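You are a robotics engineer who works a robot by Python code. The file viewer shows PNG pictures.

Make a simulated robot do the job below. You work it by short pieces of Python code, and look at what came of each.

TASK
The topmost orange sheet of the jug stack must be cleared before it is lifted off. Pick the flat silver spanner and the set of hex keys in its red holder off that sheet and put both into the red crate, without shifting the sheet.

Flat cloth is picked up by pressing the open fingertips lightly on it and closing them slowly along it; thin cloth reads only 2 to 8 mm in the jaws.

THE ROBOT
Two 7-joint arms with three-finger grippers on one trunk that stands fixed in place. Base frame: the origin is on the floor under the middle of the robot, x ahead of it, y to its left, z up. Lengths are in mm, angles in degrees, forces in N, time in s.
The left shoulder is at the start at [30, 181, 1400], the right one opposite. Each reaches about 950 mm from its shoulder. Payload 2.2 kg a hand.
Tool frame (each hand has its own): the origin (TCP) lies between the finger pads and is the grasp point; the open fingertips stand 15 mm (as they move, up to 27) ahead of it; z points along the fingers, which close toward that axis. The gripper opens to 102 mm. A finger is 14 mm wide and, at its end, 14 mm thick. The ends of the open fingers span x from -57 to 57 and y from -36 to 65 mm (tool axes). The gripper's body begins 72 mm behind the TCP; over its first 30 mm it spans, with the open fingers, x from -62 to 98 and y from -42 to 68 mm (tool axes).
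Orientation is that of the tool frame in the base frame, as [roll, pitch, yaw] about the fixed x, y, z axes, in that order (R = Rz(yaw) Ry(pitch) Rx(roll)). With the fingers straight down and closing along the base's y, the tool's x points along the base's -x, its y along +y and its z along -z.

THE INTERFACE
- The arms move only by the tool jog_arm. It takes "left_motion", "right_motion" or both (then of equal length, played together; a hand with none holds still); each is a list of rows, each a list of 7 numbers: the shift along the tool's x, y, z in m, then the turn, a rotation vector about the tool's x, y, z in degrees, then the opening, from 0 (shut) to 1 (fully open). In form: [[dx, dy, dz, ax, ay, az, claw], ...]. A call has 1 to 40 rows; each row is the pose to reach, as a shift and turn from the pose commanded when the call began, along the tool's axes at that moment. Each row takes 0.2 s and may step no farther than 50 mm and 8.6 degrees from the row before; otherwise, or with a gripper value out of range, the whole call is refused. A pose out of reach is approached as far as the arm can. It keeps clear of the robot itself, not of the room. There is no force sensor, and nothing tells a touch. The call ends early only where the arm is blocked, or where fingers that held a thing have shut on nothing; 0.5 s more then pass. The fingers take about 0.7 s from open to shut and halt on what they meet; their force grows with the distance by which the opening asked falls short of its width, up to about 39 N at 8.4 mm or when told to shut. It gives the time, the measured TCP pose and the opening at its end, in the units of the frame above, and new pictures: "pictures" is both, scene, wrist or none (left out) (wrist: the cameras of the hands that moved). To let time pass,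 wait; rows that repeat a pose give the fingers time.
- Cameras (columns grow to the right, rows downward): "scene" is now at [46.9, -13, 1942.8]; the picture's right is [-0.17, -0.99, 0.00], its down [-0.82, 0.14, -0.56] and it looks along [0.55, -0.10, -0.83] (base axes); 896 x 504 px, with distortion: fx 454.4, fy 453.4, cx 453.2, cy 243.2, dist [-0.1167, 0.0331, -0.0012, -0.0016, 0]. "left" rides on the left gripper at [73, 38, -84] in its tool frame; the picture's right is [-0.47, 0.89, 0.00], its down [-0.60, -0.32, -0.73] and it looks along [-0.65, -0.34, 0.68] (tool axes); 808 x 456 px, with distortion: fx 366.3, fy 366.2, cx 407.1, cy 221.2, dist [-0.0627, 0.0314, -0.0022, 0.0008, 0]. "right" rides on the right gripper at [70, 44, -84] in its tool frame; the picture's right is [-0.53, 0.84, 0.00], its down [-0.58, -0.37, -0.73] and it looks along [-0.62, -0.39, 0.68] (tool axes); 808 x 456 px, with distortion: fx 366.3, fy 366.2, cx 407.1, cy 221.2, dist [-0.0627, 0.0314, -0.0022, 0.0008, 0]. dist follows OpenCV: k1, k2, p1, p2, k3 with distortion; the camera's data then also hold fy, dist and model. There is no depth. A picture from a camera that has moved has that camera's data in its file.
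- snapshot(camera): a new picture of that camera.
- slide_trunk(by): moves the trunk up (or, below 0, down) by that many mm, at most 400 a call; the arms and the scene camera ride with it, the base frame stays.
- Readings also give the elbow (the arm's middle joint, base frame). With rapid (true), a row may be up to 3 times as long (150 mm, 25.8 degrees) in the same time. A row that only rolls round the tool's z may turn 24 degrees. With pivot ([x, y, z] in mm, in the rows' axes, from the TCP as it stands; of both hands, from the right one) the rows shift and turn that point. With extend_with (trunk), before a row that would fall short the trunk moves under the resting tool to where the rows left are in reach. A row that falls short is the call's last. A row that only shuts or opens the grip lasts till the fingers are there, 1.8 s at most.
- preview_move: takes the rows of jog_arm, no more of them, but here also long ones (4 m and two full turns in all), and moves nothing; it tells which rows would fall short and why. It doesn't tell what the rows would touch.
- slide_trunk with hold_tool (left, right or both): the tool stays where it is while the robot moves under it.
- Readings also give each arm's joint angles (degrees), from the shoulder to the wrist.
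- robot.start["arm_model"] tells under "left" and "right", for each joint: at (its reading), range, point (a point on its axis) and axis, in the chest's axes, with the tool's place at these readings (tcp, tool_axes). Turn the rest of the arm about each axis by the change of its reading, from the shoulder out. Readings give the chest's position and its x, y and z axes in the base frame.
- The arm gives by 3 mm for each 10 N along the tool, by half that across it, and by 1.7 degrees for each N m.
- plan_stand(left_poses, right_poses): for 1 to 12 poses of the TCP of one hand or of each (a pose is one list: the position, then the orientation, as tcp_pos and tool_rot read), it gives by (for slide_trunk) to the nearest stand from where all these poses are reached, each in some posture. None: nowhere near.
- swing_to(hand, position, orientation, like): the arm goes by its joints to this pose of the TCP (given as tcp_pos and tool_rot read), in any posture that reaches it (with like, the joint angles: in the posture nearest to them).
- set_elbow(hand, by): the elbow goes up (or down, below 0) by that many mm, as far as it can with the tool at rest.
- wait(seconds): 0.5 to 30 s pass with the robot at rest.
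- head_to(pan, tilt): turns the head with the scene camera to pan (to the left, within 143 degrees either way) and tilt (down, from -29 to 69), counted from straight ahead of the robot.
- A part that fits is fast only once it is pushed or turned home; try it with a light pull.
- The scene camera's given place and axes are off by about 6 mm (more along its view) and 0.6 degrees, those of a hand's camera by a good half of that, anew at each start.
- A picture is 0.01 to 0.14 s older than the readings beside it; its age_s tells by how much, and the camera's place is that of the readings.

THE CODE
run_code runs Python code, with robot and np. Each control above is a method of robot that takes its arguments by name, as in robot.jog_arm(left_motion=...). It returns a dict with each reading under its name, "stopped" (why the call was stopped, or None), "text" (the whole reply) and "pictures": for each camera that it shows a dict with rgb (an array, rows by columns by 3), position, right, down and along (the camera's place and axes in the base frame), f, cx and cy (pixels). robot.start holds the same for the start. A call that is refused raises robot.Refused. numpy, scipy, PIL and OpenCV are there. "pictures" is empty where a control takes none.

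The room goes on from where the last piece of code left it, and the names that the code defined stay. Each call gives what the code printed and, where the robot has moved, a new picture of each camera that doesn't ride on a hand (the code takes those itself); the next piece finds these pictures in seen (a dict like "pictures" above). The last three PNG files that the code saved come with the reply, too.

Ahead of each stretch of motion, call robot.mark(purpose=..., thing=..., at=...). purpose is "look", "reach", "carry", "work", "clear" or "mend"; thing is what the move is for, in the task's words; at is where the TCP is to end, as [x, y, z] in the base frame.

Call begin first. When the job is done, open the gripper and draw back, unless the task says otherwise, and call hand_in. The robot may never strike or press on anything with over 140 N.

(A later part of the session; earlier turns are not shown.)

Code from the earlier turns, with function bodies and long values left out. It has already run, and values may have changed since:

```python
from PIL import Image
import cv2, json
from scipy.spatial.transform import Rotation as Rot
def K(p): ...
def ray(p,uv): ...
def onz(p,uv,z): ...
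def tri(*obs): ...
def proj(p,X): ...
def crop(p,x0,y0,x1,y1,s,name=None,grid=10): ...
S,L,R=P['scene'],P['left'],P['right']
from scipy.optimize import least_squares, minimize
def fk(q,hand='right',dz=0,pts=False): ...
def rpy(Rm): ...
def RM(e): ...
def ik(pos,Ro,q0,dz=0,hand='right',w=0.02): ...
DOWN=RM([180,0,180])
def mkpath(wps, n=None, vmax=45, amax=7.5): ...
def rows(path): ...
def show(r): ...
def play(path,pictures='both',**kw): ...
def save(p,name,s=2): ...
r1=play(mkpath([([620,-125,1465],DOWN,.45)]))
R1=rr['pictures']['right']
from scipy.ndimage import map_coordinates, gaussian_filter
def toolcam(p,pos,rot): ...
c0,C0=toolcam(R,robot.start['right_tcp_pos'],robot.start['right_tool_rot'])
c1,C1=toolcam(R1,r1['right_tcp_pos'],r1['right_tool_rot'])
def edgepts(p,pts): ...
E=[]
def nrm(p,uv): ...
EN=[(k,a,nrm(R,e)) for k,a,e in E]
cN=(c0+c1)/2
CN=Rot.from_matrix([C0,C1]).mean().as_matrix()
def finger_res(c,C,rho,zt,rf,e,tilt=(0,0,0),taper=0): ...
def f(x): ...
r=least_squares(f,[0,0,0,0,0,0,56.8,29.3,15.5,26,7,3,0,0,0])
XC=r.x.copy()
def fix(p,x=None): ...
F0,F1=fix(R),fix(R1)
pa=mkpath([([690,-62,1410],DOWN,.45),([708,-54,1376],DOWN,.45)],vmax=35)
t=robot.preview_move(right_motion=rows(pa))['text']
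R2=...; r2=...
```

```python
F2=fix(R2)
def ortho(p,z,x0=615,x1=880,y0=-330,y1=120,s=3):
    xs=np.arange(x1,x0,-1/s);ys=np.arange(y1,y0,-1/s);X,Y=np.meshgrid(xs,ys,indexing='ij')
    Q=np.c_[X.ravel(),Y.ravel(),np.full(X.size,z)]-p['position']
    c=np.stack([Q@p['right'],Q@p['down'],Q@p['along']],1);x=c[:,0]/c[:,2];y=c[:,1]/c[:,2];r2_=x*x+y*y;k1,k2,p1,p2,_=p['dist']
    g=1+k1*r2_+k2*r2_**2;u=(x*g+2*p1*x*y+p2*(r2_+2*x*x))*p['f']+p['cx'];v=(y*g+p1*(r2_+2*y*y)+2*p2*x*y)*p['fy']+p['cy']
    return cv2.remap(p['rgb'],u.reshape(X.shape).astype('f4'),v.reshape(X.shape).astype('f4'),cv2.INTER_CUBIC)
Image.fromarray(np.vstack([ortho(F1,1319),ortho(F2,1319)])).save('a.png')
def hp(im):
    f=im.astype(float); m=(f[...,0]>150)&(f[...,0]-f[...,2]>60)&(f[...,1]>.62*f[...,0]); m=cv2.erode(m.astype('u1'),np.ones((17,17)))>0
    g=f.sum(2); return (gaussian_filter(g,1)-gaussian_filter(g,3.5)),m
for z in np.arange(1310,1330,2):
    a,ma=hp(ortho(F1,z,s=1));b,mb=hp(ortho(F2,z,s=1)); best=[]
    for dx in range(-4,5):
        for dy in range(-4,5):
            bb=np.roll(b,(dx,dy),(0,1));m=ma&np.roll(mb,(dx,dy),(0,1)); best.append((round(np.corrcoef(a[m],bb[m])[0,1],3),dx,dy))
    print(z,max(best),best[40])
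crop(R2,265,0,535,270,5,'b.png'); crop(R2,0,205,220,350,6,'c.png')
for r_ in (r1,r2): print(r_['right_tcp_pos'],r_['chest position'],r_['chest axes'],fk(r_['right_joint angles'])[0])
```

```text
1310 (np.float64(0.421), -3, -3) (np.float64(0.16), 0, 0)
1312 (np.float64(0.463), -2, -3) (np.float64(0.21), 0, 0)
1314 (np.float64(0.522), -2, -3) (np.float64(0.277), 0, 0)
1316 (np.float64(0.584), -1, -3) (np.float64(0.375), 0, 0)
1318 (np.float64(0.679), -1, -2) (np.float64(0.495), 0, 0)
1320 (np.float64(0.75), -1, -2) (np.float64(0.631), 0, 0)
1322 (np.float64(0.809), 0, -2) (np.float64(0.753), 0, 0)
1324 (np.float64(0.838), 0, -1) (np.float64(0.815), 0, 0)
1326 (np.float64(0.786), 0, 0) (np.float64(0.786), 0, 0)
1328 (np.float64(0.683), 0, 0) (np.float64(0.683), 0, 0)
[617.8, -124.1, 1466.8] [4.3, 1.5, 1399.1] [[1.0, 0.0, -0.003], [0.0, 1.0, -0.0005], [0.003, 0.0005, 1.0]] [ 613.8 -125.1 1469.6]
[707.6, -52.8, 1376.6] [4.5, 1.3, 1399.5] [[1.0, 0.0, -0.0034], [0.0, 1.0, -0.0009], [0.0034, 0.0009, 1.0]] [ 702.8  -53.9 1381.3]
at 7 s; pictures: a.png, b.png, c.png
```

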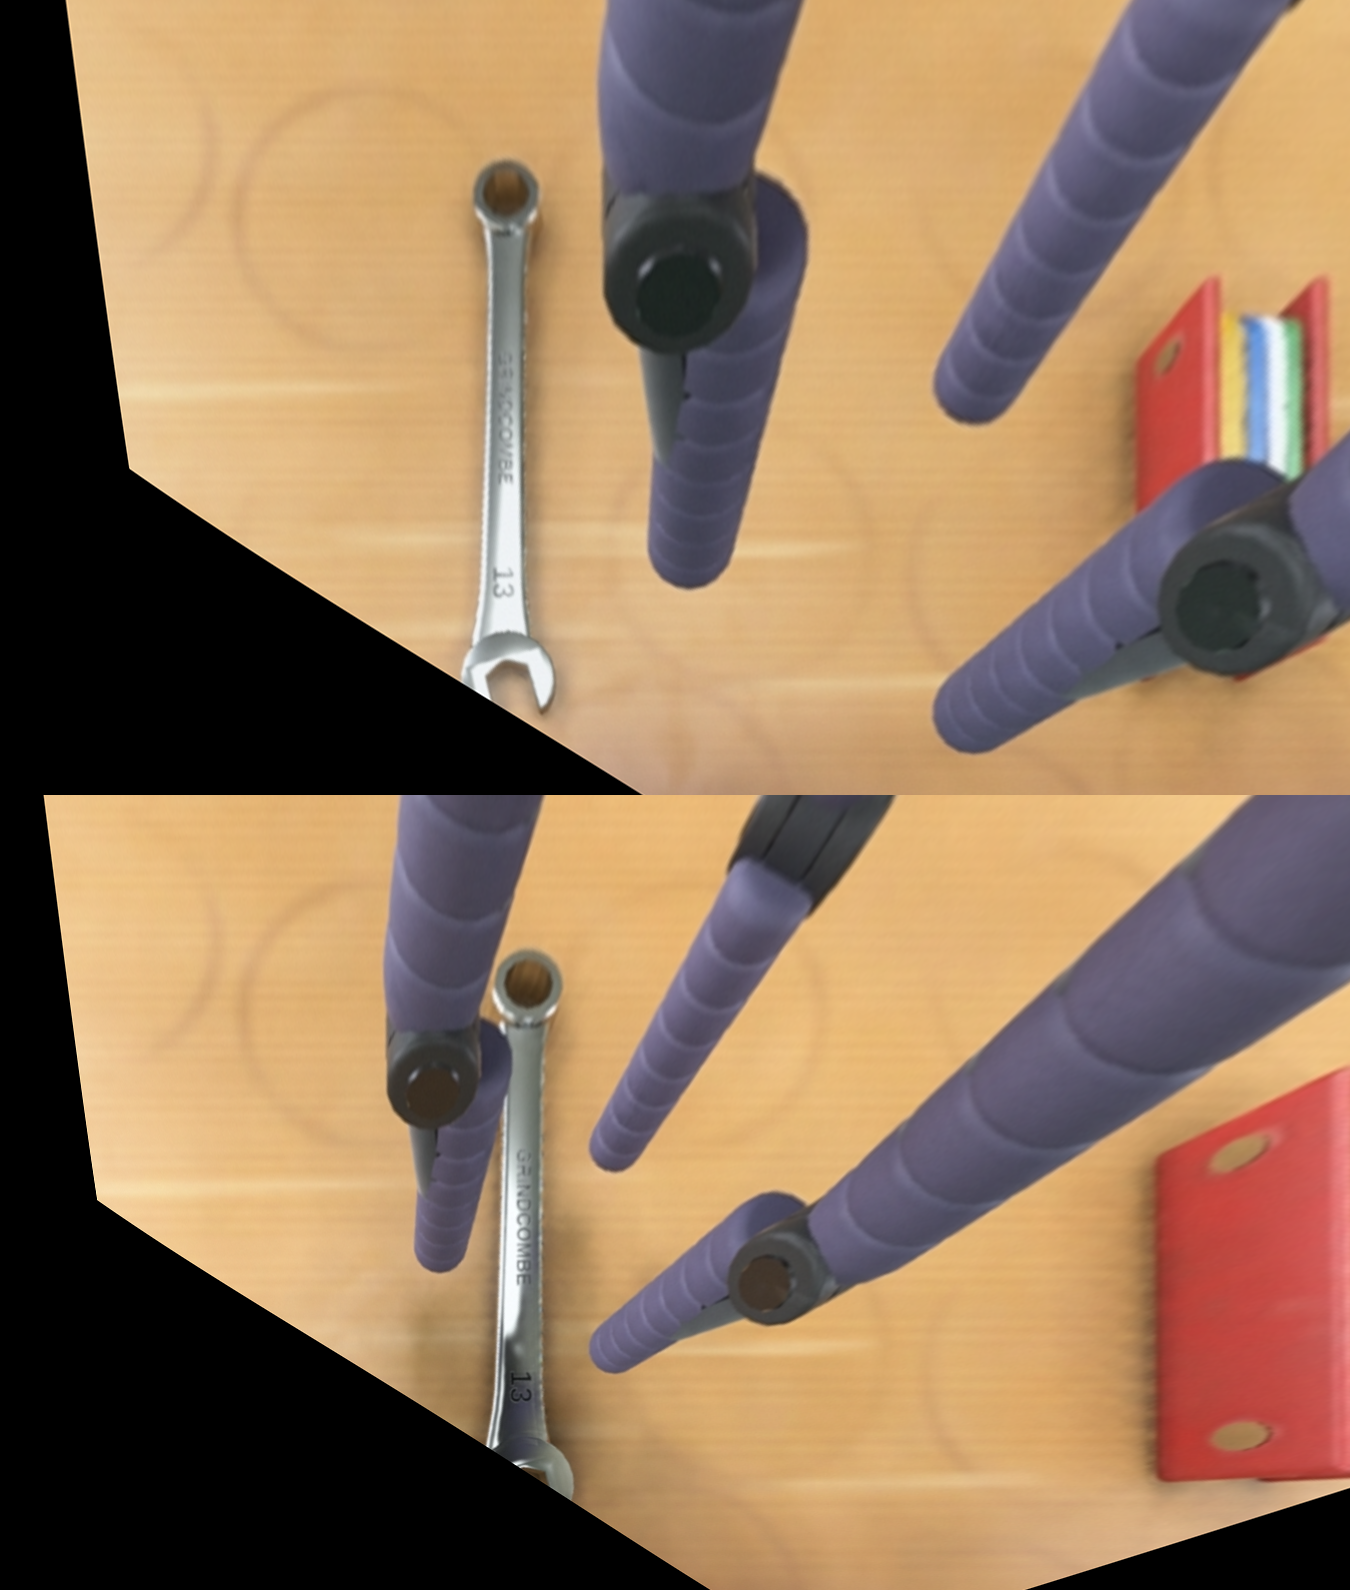

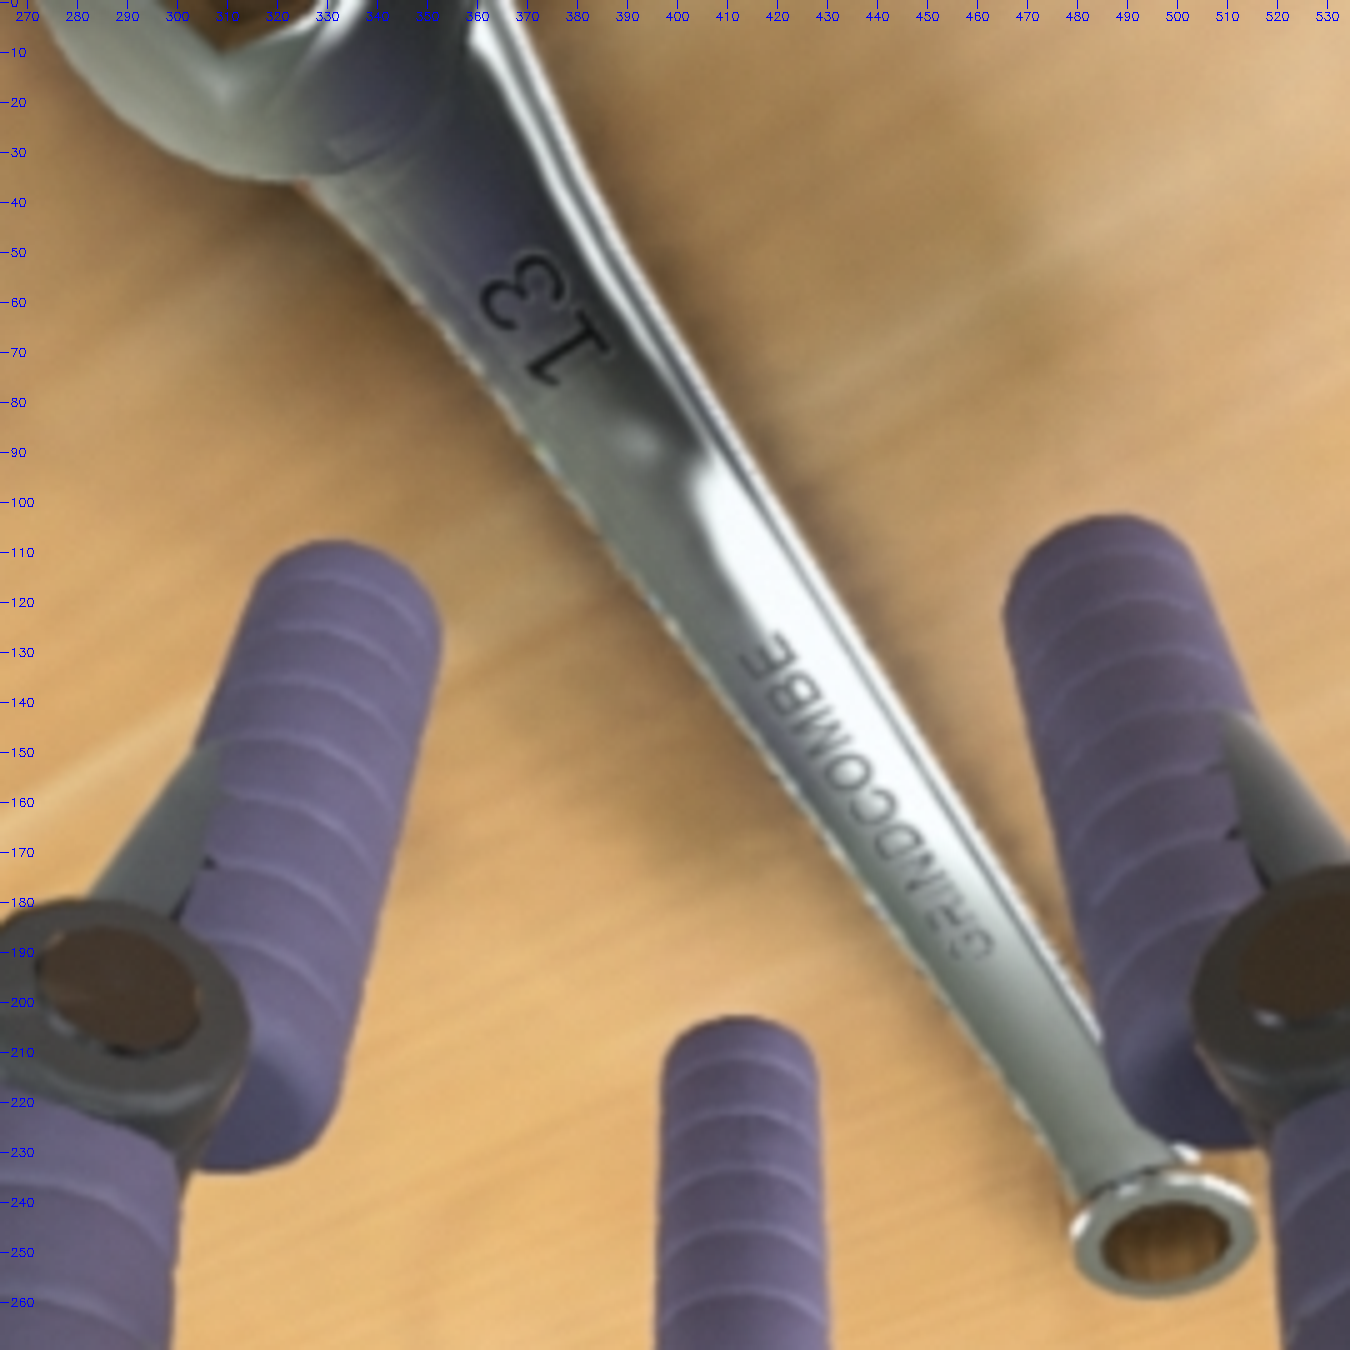

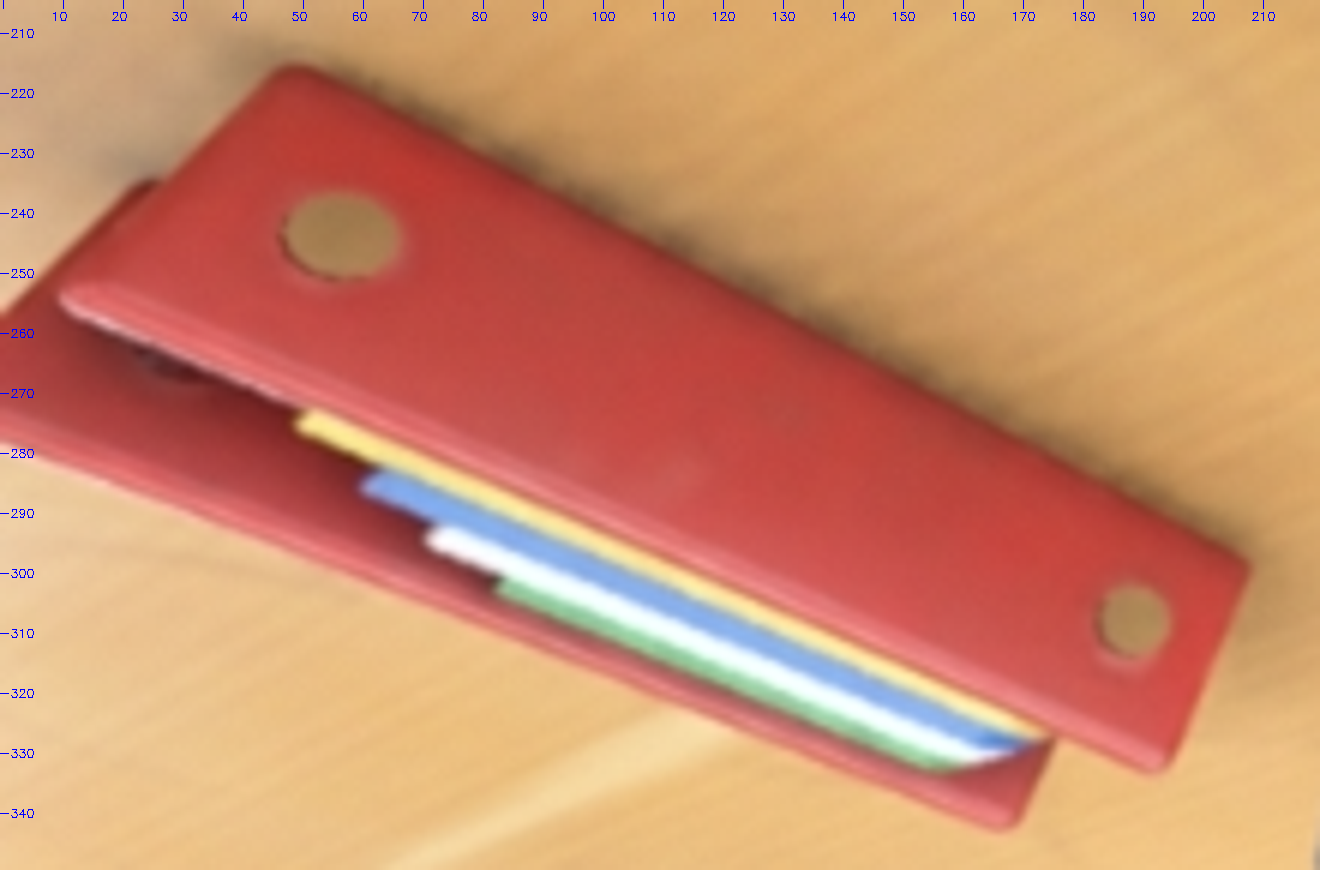

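```python
M={'ring':((605,189.5),(497.5,248)),'1tip':((565.5,69),(376,77)),'3':((566,58),(369,58.5)),'E':((581.5,101),(419.5,126.5)),'G':((591.5,144.5),(459,189)),'jaw':((541.3,30),(309,10.5)),
'rivet':((362,243.3),(188.3,308)),'hexbot':((369.5,238),(208,298.5)),'hextop':((365.5,260.5),(193,332)),'hextop2':((339.5,271),(167.5,342)),'hexbot_near':((263,182.5),(48,215))}
for n,(a,b) in M.items(): print(n,tri((F1,a),(F2,b)))
print([onz(F2,u,1327) for u in [(360,73),(392,52),(395,120),(420,98),(435,175),(458,160)]])
print(F2['position'],F1['position'])
pa=mkpath([([710,-54,1351],DOWN,.45)],vmax=10); print(len(pa),robot.preview_move(right_motion=rows(pa))['text'])
```

```text
ring (array([ 797.2,  -50.7, 1334.8]), [0.1, 0.1])
1tip (array([ 683.1,  -51.3, 1331.7]), [0.3, 0.3])
3 (array([ 676.1,  -49.2, 1332.2]), [0.3, 0.3])
E (array([ 709.1,  -48.2, 1333.2]), [0.1, 0.1])
G (array([ 748.7,  -50.1, 1332.3]), [0.0, 0.0])
jaw (array([ 653.1,  -56.8, 1331. ]), [0.2, 0.2])
rivet (array([ 743.6, -253.6, 1338.6]), [0.0, 0.0])
hexbot (array([ 753.7, -253.6, 1325.5]), [0.3, 0.3])
hextop (array([ 754.3, -256.3, 1350.8]), [0.3, 0.3])
hextop2 (array([ 754.1, -286.9, 1351.2]), [0.3, 0.3])
hexbot_near (array([ 656.6, -303.9, 1301.7]), [4.3, 4.3])
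[array([ 680.5,  -57.2, 1327. ]), array([ 680.4,  -42.6, 1327. ]), array([ 704.5,  -57.2, 1327. ]), array([ 701.5,  -43.3, 1327. ]), array([ 739.2,  -57.5, 1327. ]), array([ 737. ,  -44.3, 1327. ])]
[ 637.9   -8.3 1461.7] [ 548.   -80.5 1551.7]
5 every row is in reach
at 7 s; pictures: scene
```

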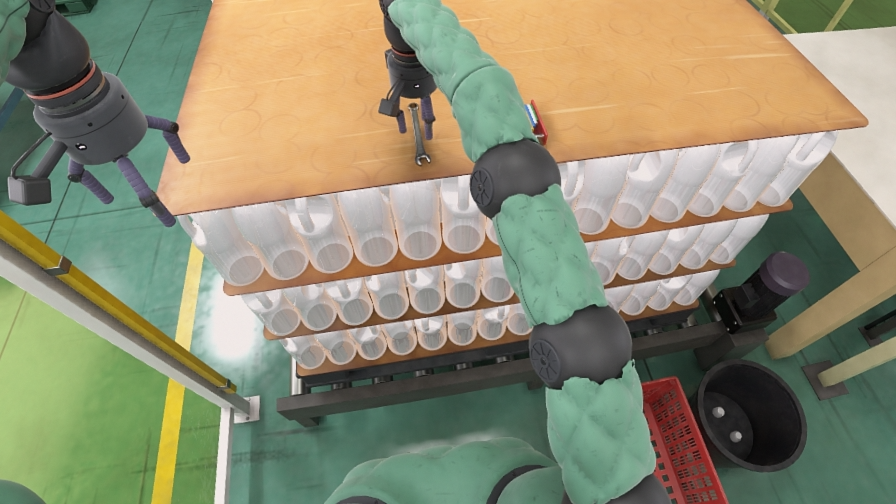

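```python
robot.mark(purpose='reach',thing='flat silver spanner',at=[710,-55,1351.5])
r3=play(mkpath([([710,-55.2,1351.5],DOWN,.42)],vmax=10)); R3=r3['pictures']['right']; F3=fix(R3); L3=robot.snapshot(camera='left')['pictures']['left']
save(R3,'a.png'); crop(L3,220,230,360,350,8,'b.png'); print(F3['position'])
for z in np.arange(1321,1329,1):
    a,ma=hp(ortho(F1,z,s=1));b,mb=hp(ortho(F3,z,s=1)); best=[]
    for dx in range(-4,5):
        for dy in range(-4,5):
            bb=np.roll(b,(dx,dy),(0,1));m=ma&np.roll(mb,(dx,dy),(0,1)); best.append((round(np.corrcoef(a[m],bb[m])[0,1],3),dx,dy))
    print(z,max(best))
```

```text
stopped None
clock 8.0
right_tcp_pos [707.8, -54.4, 1355.2]
right_tool_rot [179.8, 0.1, 179.8]
right_opening 41.9
right_joint angles [-15.1, 60.7, 4.1, 32.0, -19.1, 88.3, 16.6]
right_elbow [366.9, -141.8, 1558.6]
trunk travel left (down, up) [-484.0, 56.0]
left_tcp_pos [445.4, 289.6, 1557.9]
cmd [ 710.   -55.2 1351.5]
[ 638.6  -12.2 1438.2]
1321 (np.float64(0.859), -1, -3)
1322 (np.float64(0.828), -1, -3)
1323 (np.float64(0.769), -1, -3)
1324 (np.float64(0.698), -1, -3)
1325 (np.float64(0.622), -1, -2)
1326 (np.float64(0.553), -1, -2)
1327 (np.float64(0.499), 0, -3)
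1328 (np.float64(0.443), 0, -3)
at 8 s; pictures: scene, a.png, b.png
```

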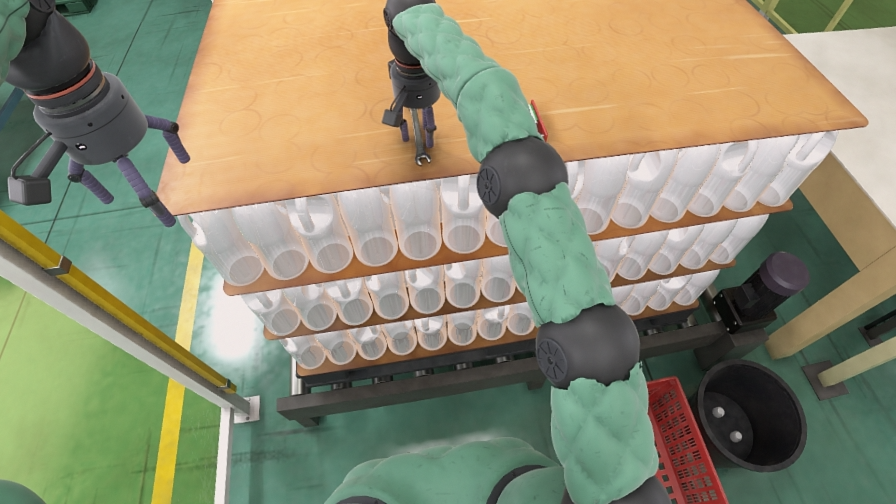

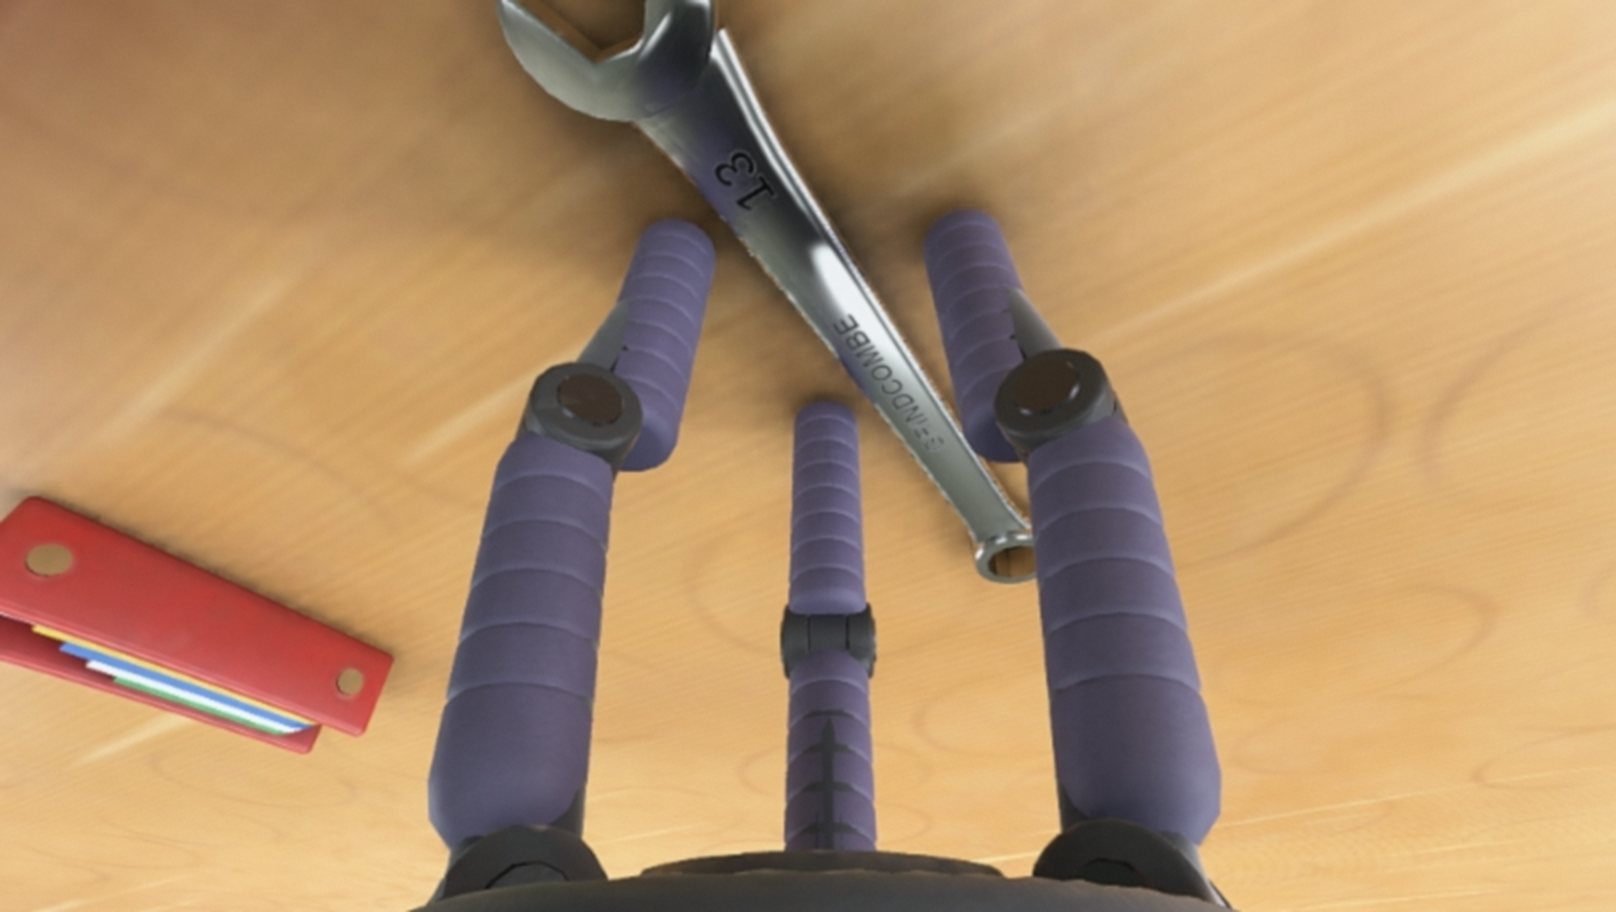

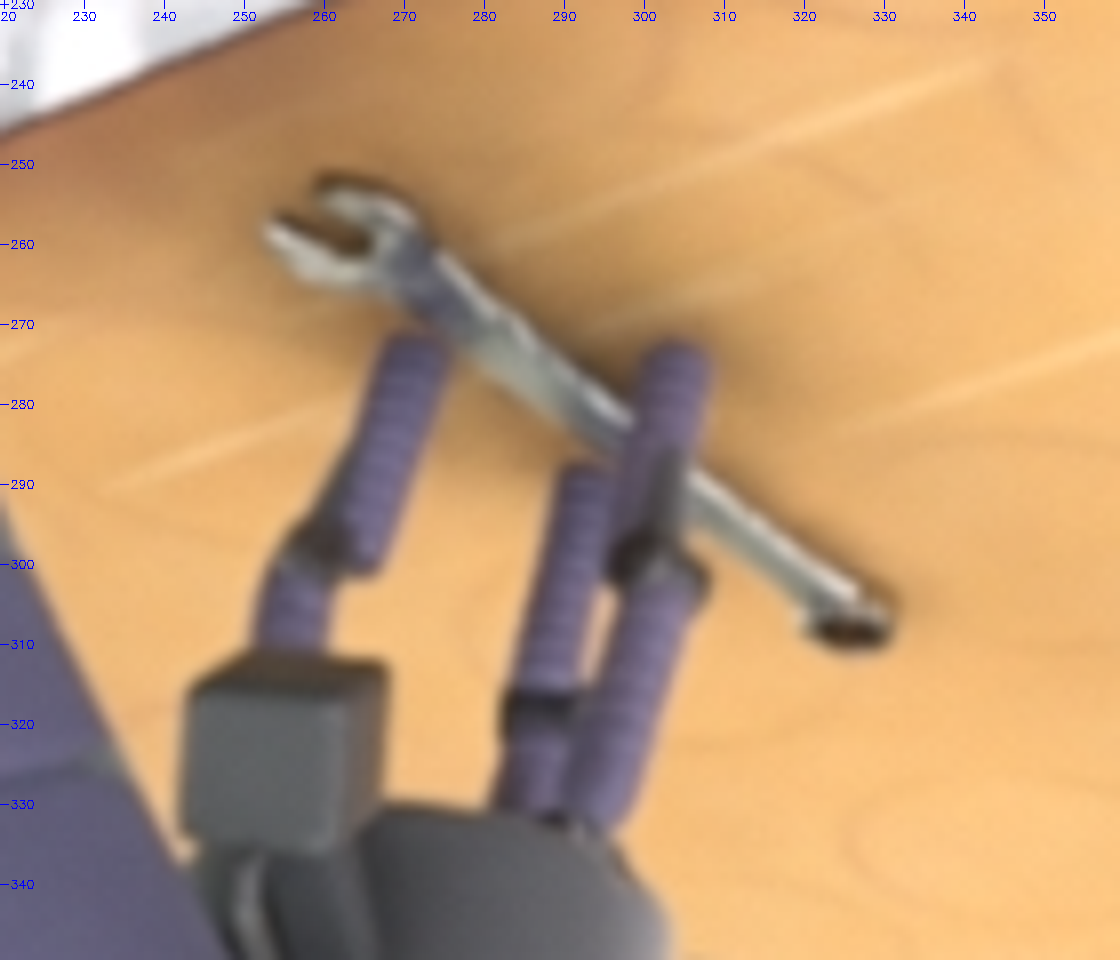

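```python
def patchmatch(Fa,Fb,z,centres,half=16,sr=6,s=3):
    out=[]
    for (x,y) in centres:
        A=ortho(Fa,z,x-half,x+half,y-half,y+half,s); B=ortho(Fb,z,x-half-sr,x+half+sr,y-half-sr,y+half+sr,s)
        def ok(im):
            f=im.astype(float); return ((f[...,0]>120)&(f[...,0]-f[...,2]>50)&(f[...,1]>.62*f[...,0])).all()
        if not(ok(A) and ok(B)): continue
        g=lambda im:(lambda t:gaussian_filter(t,2)-gaussian_filter(t,9))(im.astype('f4').sum(2))
        a,b=g(A),g(B); c=cv2.matchTemplate(b,a,cv2.TM_CCOEFF_NORMED); i,j=np.unravel_index(c.argmax(),c.shape)
        if c.max()<.7 or i in(0,c.shape[0]-1) or j in (0,c.shape[1]-1): continue
        ci=2*c[i,j]-c[i-1,j]-c[i+1,j]; cj=2*c[i,j]-c[i,j-1]-c[i,j+1]
        if min(ci,cj)<.008: continue
        ii=i+.5*(c[i+1,j]-c[i-1,j])/ci; jj=j+.5*(c[i,j+1]-c[i,j-1])/cj
        out.append(((x,y),proj(Fa,[x,y,z])[0],proj(Fb,[x-(ii/s-sr),y-(jj/s-sr),z])[0]))
    return out
cs=[(x,y) for x in range(640,980,20) for y in range(-260,200,20)]
m21=patchmatch(F2,F1,1323,cs); m23=patchmatch(F2,F3,1323,cs); print(len(m21),len(m23))
T={}
for c,a,b in m21: T.setdefault(c,{})[1]=a; T[c][0]=b
for c,a,b in m23: T.setdefault(c,{})[1]=a; T[c][2]=b
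crop(R3,245,0,535,300,5,'b.png'); crop(R3,0,240,220,385,6,'c.png')
for r_ in (r1,r2,r3): print(r_['right_tcp_pos'],fk(r_['right_joint angles'])[0],rpy(fk(r_['right_joint angles'])[1]))
```

```text
23 26
[617.8, -124.1, 1466.8] [ 613.8 -125.1 1469.6] [-179.9    0.3  179.8]
[707.6, -52.8, 1376.6] [ 702.8  -53.9 1381.3] [-179.9    0.2  179.8]
[707.8, -54.4, 1355.2] [ 703.9  -55.9 1358.4] [179.6   0.3 179.9]
at 8 s; pictures: b.png, c.png
```

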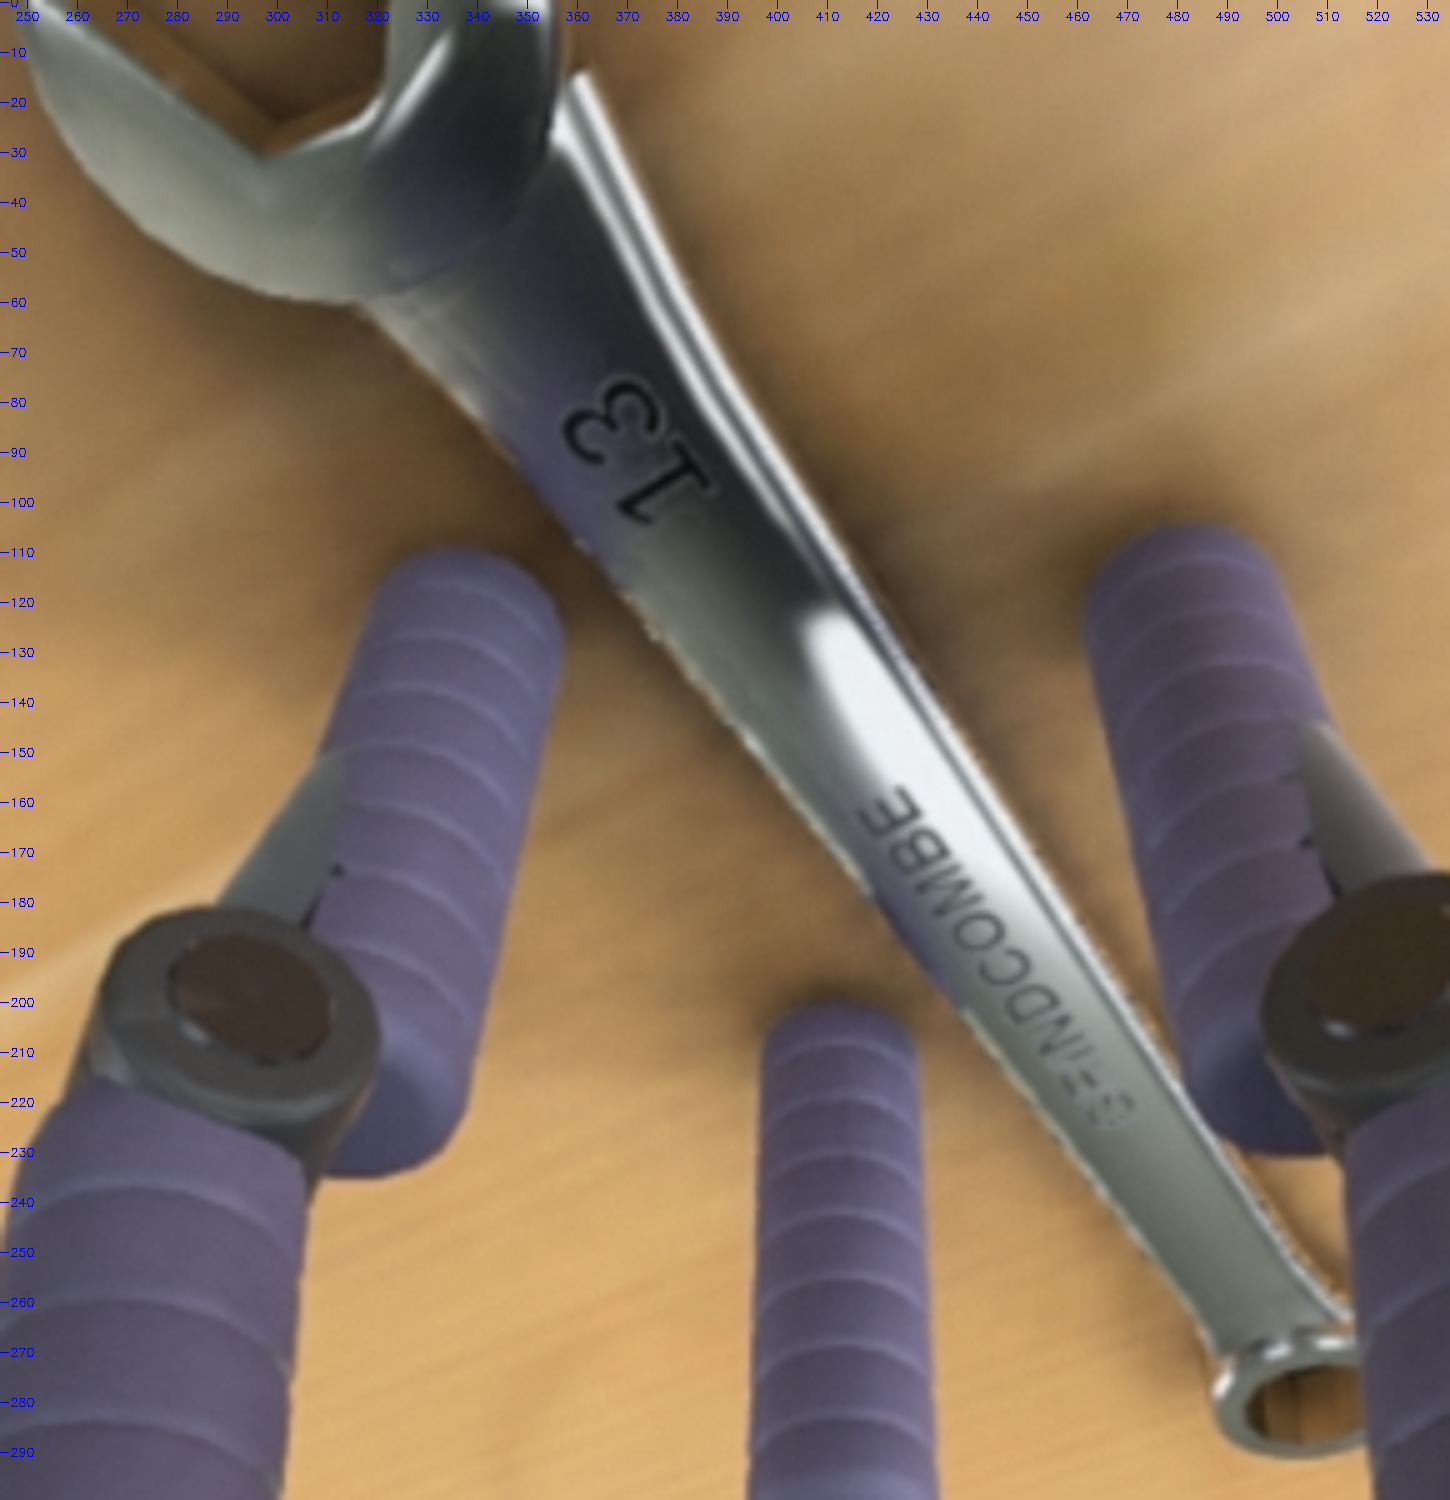

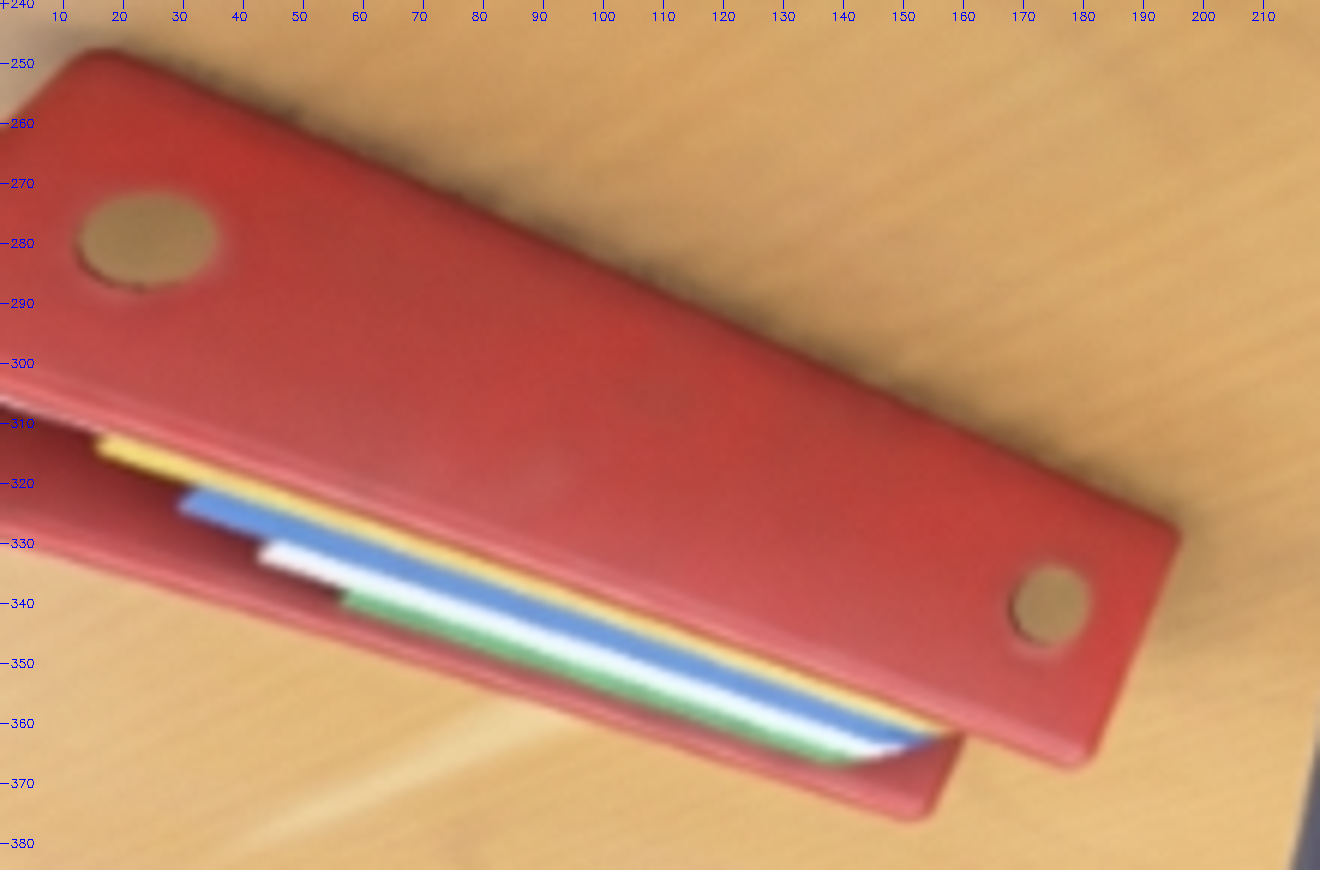

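```python
M3={'ring':(506.5,279.5),'1tip':(375.3,104.7),'3':(367.3,84),'E':(424.5,157.8),'G':(466.5,222),'jaw':(297.5,31.5),'rivet':(174.7,340.5),'hexbot':(196.5,328.7),'hextop':(179.7,366.5),'hextop2':(153,375.3)}
names=list(M3); Fs=[F1,F2,F3]; rs_=[r1,r2,r3]
def mod(p,x):
    q=dict(p);Rr=Rot.from_rotvec(np.radians(x[3:])).as_matrix();q['position']=p['position']+x[:3]
    for k in('right','down','along'):q[k]=Rr@p[k]
    return q
CC=Rot.from_rotvec(np.radians(XC[3:6])).as_matrix()@CN; cc=cN+XC[:3]
def toolof(p):
    Rt=np.stack([p['right'],p['down'],p['along']],1)@CC.T; return p['position']-Rt@cc,Rt
def f(x):
    C=[mod(Fs[i],x[6*i:6*i+6]) for i in range(3)];z=x[18];X=x[19:].reshape(-1,3);o=[]
    for i in range(3):
        uv=np.array([(M[n]+(M3[n],))[i] for n in names]);o.append((proj(C[i],X)-uv).ravel()/.5)
        o+= [x[6*i:6*i+3]/.8,x[6*i+3:6*i+6]/.15,(toolof(C[i])[0]-rs_[i]['right_tcp_pos'])/.8]
    for m,j in((m21,0),(m23,2)):
        Q=np.array([onz(C[1],a,z) for c,a,b in m]);o.append((proj(C[j],Q)-np.array([b for c,a,b in m])).ravel()/.5)
    return np.concatenate(o)
x0=np.r_[np.zeros(18),1323,np.concatenate([tri((F1,M[n][0]),(F2,M[n][1]))[0] for n in names])]
r=least_squares(f,x0,loss='soft_l1');x=r.x
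print(x[:18].round(2).tolist(),'sheet',x[18],np.median(abs(r.fun)))
for n,X in zip(names,x[19:].reshape(-1,3)):print(n,X)
CB=[mod(Fs[i],x[6*i:6*i+6]) for i in range(3)]
for c in CB: p_,R_=toolof(c); print(p_,rpy(R_),'tips',p_+R_@[0,0,27.2])
print('hex',[onz(CB[1],u,x[18]+.5) for u in [(48,215),(208,298.5),(24,234)]])
```

```text
[0.05, -0.39, -0.63, -0.13, 0.08, -0.01, -0.48, -0.16, -0.65, -0.03, 0.01, -0.07, -0.94, 0.91, 0.6, -0.02, -0.12, -0.02] sheet 1323.946213436021 0.2128440653900725
ring [ 798.   -51.6 1332.7]
1tip [ 683.1  -52.  1330.2]
3 [ 676.   -50.  1330.5]
E [ 709.3  -48.9 1331.4]
G [ 748.8  -50.9 1330.9]
jaw [ 652.9  -57.5 1329.6]
rivet [ 743.2 -254.6 1337.9]
hexbot [ 753.4 -254.5 1324.9]
hextop [ 753.9 -257.  1350.4]
hextop2 [ 753.8 -287.9 1350.5]
[ 618.5 -124.7 1467.3] [-179.8    0.   179.9] tips [ 618.5 -124.8 1440.1]
[ 707.8  -52.3 1377.3] [-179.7    0.   179.8] tips [ 707.8  -52.5 1350.1]
[ 708.1  -54.4 1354.7] [179.8   0.1 179.8] tips [ 708.2  -54.3 1327.5]
hex [array([ 650.1, -256.1, 1324.4]), array([ 753.7, -255.3, 1324.4]), array([ 649.9, -287.5, 1324.4])]
at 8 s; pictures: none, as the robot has not moved
```

```python
robot.mark(purpose='reach',thing='flat silver spanner',at=[710,-55,1348.5])
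p_=np.array([710,-55.2,1348.5])
r4=play([(p_+[0,0,1],DOWN,.42),(p_,DOWN,.38),(p_,DOWN,.28),(p_,DOWN,0.0)]); R4=r4['pictures']['right']
crop(R4,245,0,565,300,4,'b.png'); L4=robot.snapshot(camera='left')['pictures']['left']; crop(L4,220,230,360,350,8,'a.png');
```

```text
stopped None
clock 9.8
right_tcp_pos [707.1, -55.3, 1355.8]
right_tool_rot [-180.0, 0.0, -180.0]
right_opening 19.7
right_joint angles [-15.1, 61.5, 3.6, 31.4, -19.3, 88.9, 16.3]
right_elbow [370.7, -139.9, 1556.7]
trunk travel left (down, up) [-484.0, 56.0]
left_tcp_pos [445.5, 288.2, 1557.2]
cmd [ 710.   -55.2 1348.5]
at 10 s; pictures: scene, b.png, a.png
```

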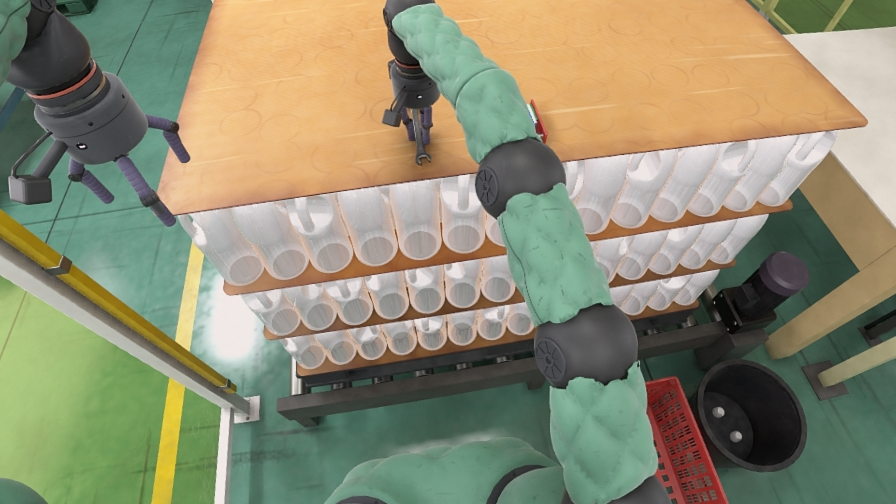

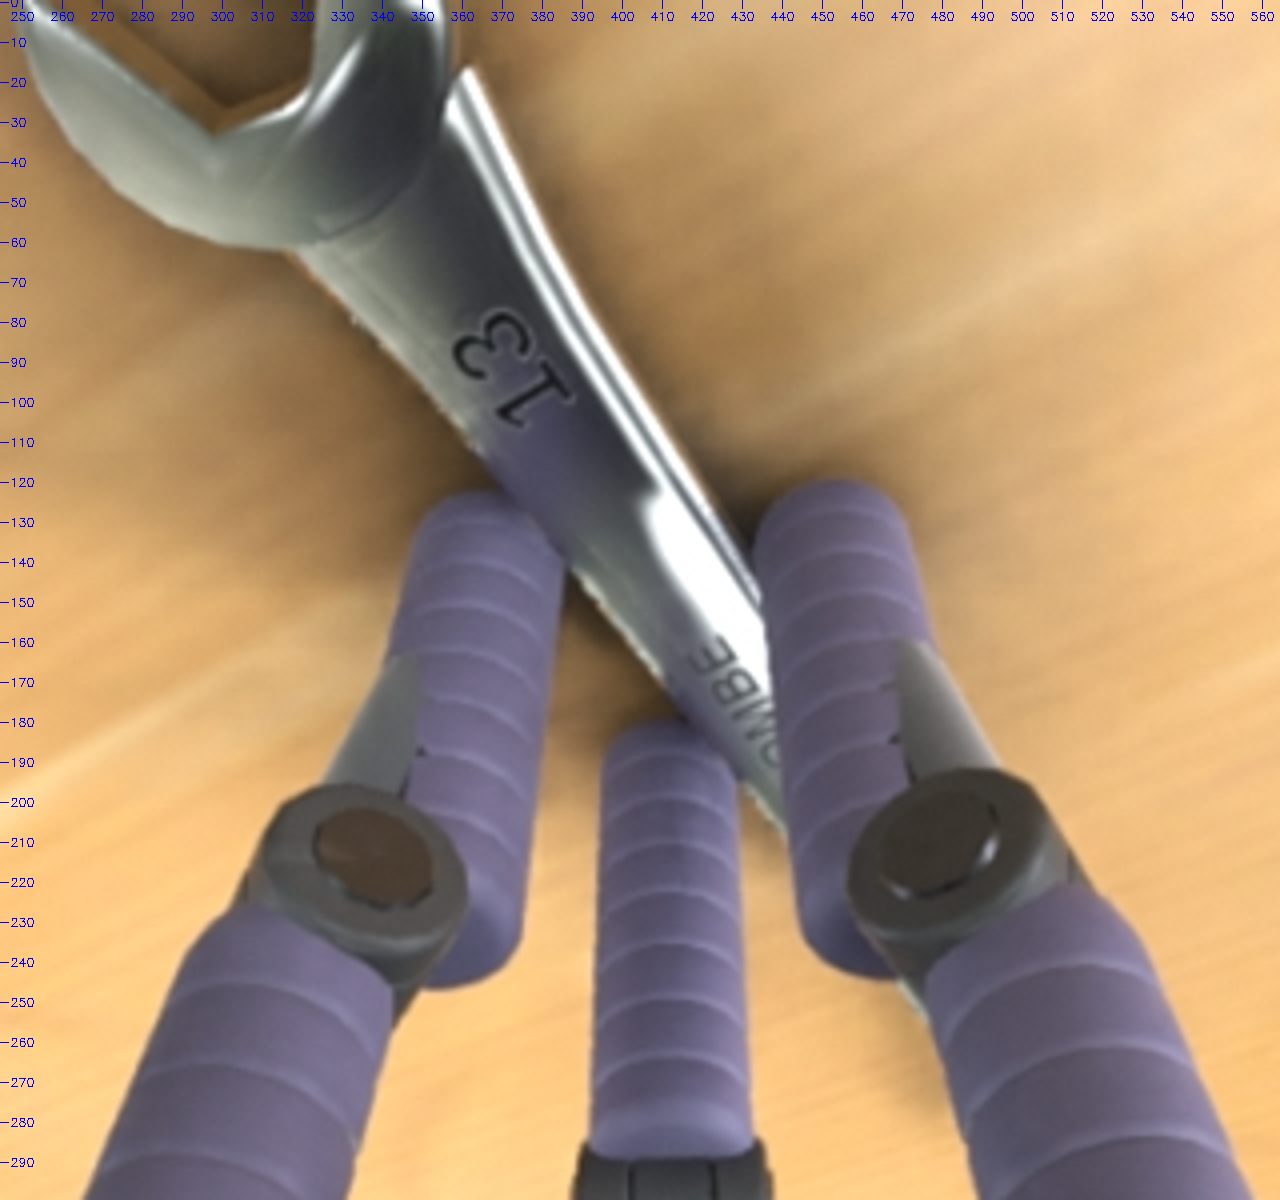

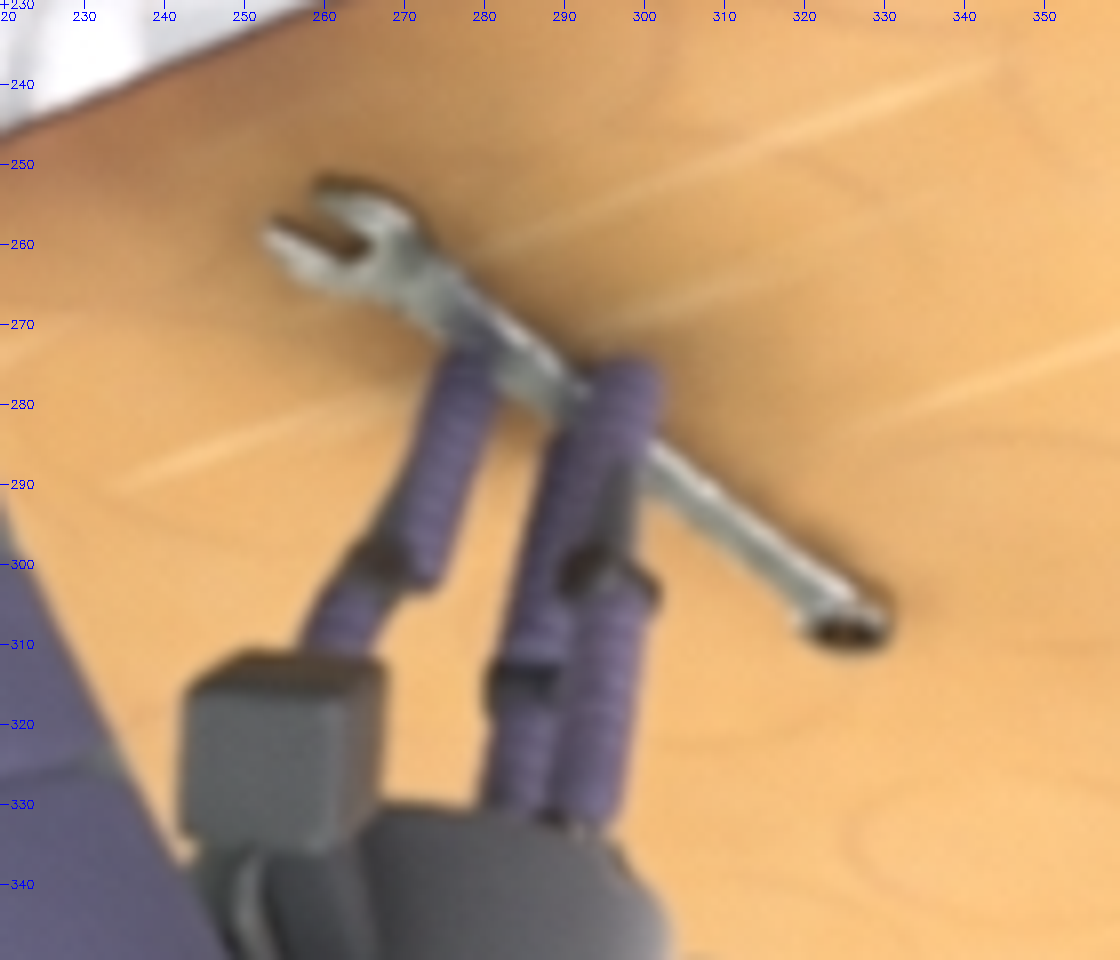

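```python
pa=mkpath([([708,-55.2,1375],DOWN,0),([685,-65,1420],DOWN,0)],vmax=20)
t=robot.preview_move(right_motion=rows(pa))['text']; print(len(pa),t)
if 'every row' in t:
    robot.mark(purpose='carry',thing='flat silver spanner',at=[60,-690,140])
    r5=play(pa); R5=r5['pictures']['right']; save(R5,'b.png'); L5=robot.snapshot(camera='left')['pictures']['left']; crop(L5,180,230,360,380,6,'a.png')
```

```text
7 every row is in reach
stopped None
clock 11.7
right_tcp_pos [682.5, -65.0, 1420.8]
right_tool_rot [-179.9, -0.1, -180.0]
right_opening 19.7
right_joint angles [-16.8, 53.7, 3.6, 35.9, -19.2, 92.6, 16.9]
right_elbow [345.4, -152.4, 1602.2]
trunk travel left (down, up) [-484.0, 56.0]
left_tcp_pos [447.0, 287.9, 1557.9]
cmd [ 685.  -65. 1420.]
at 12 s; pictures: scene, b.png, a.png
```

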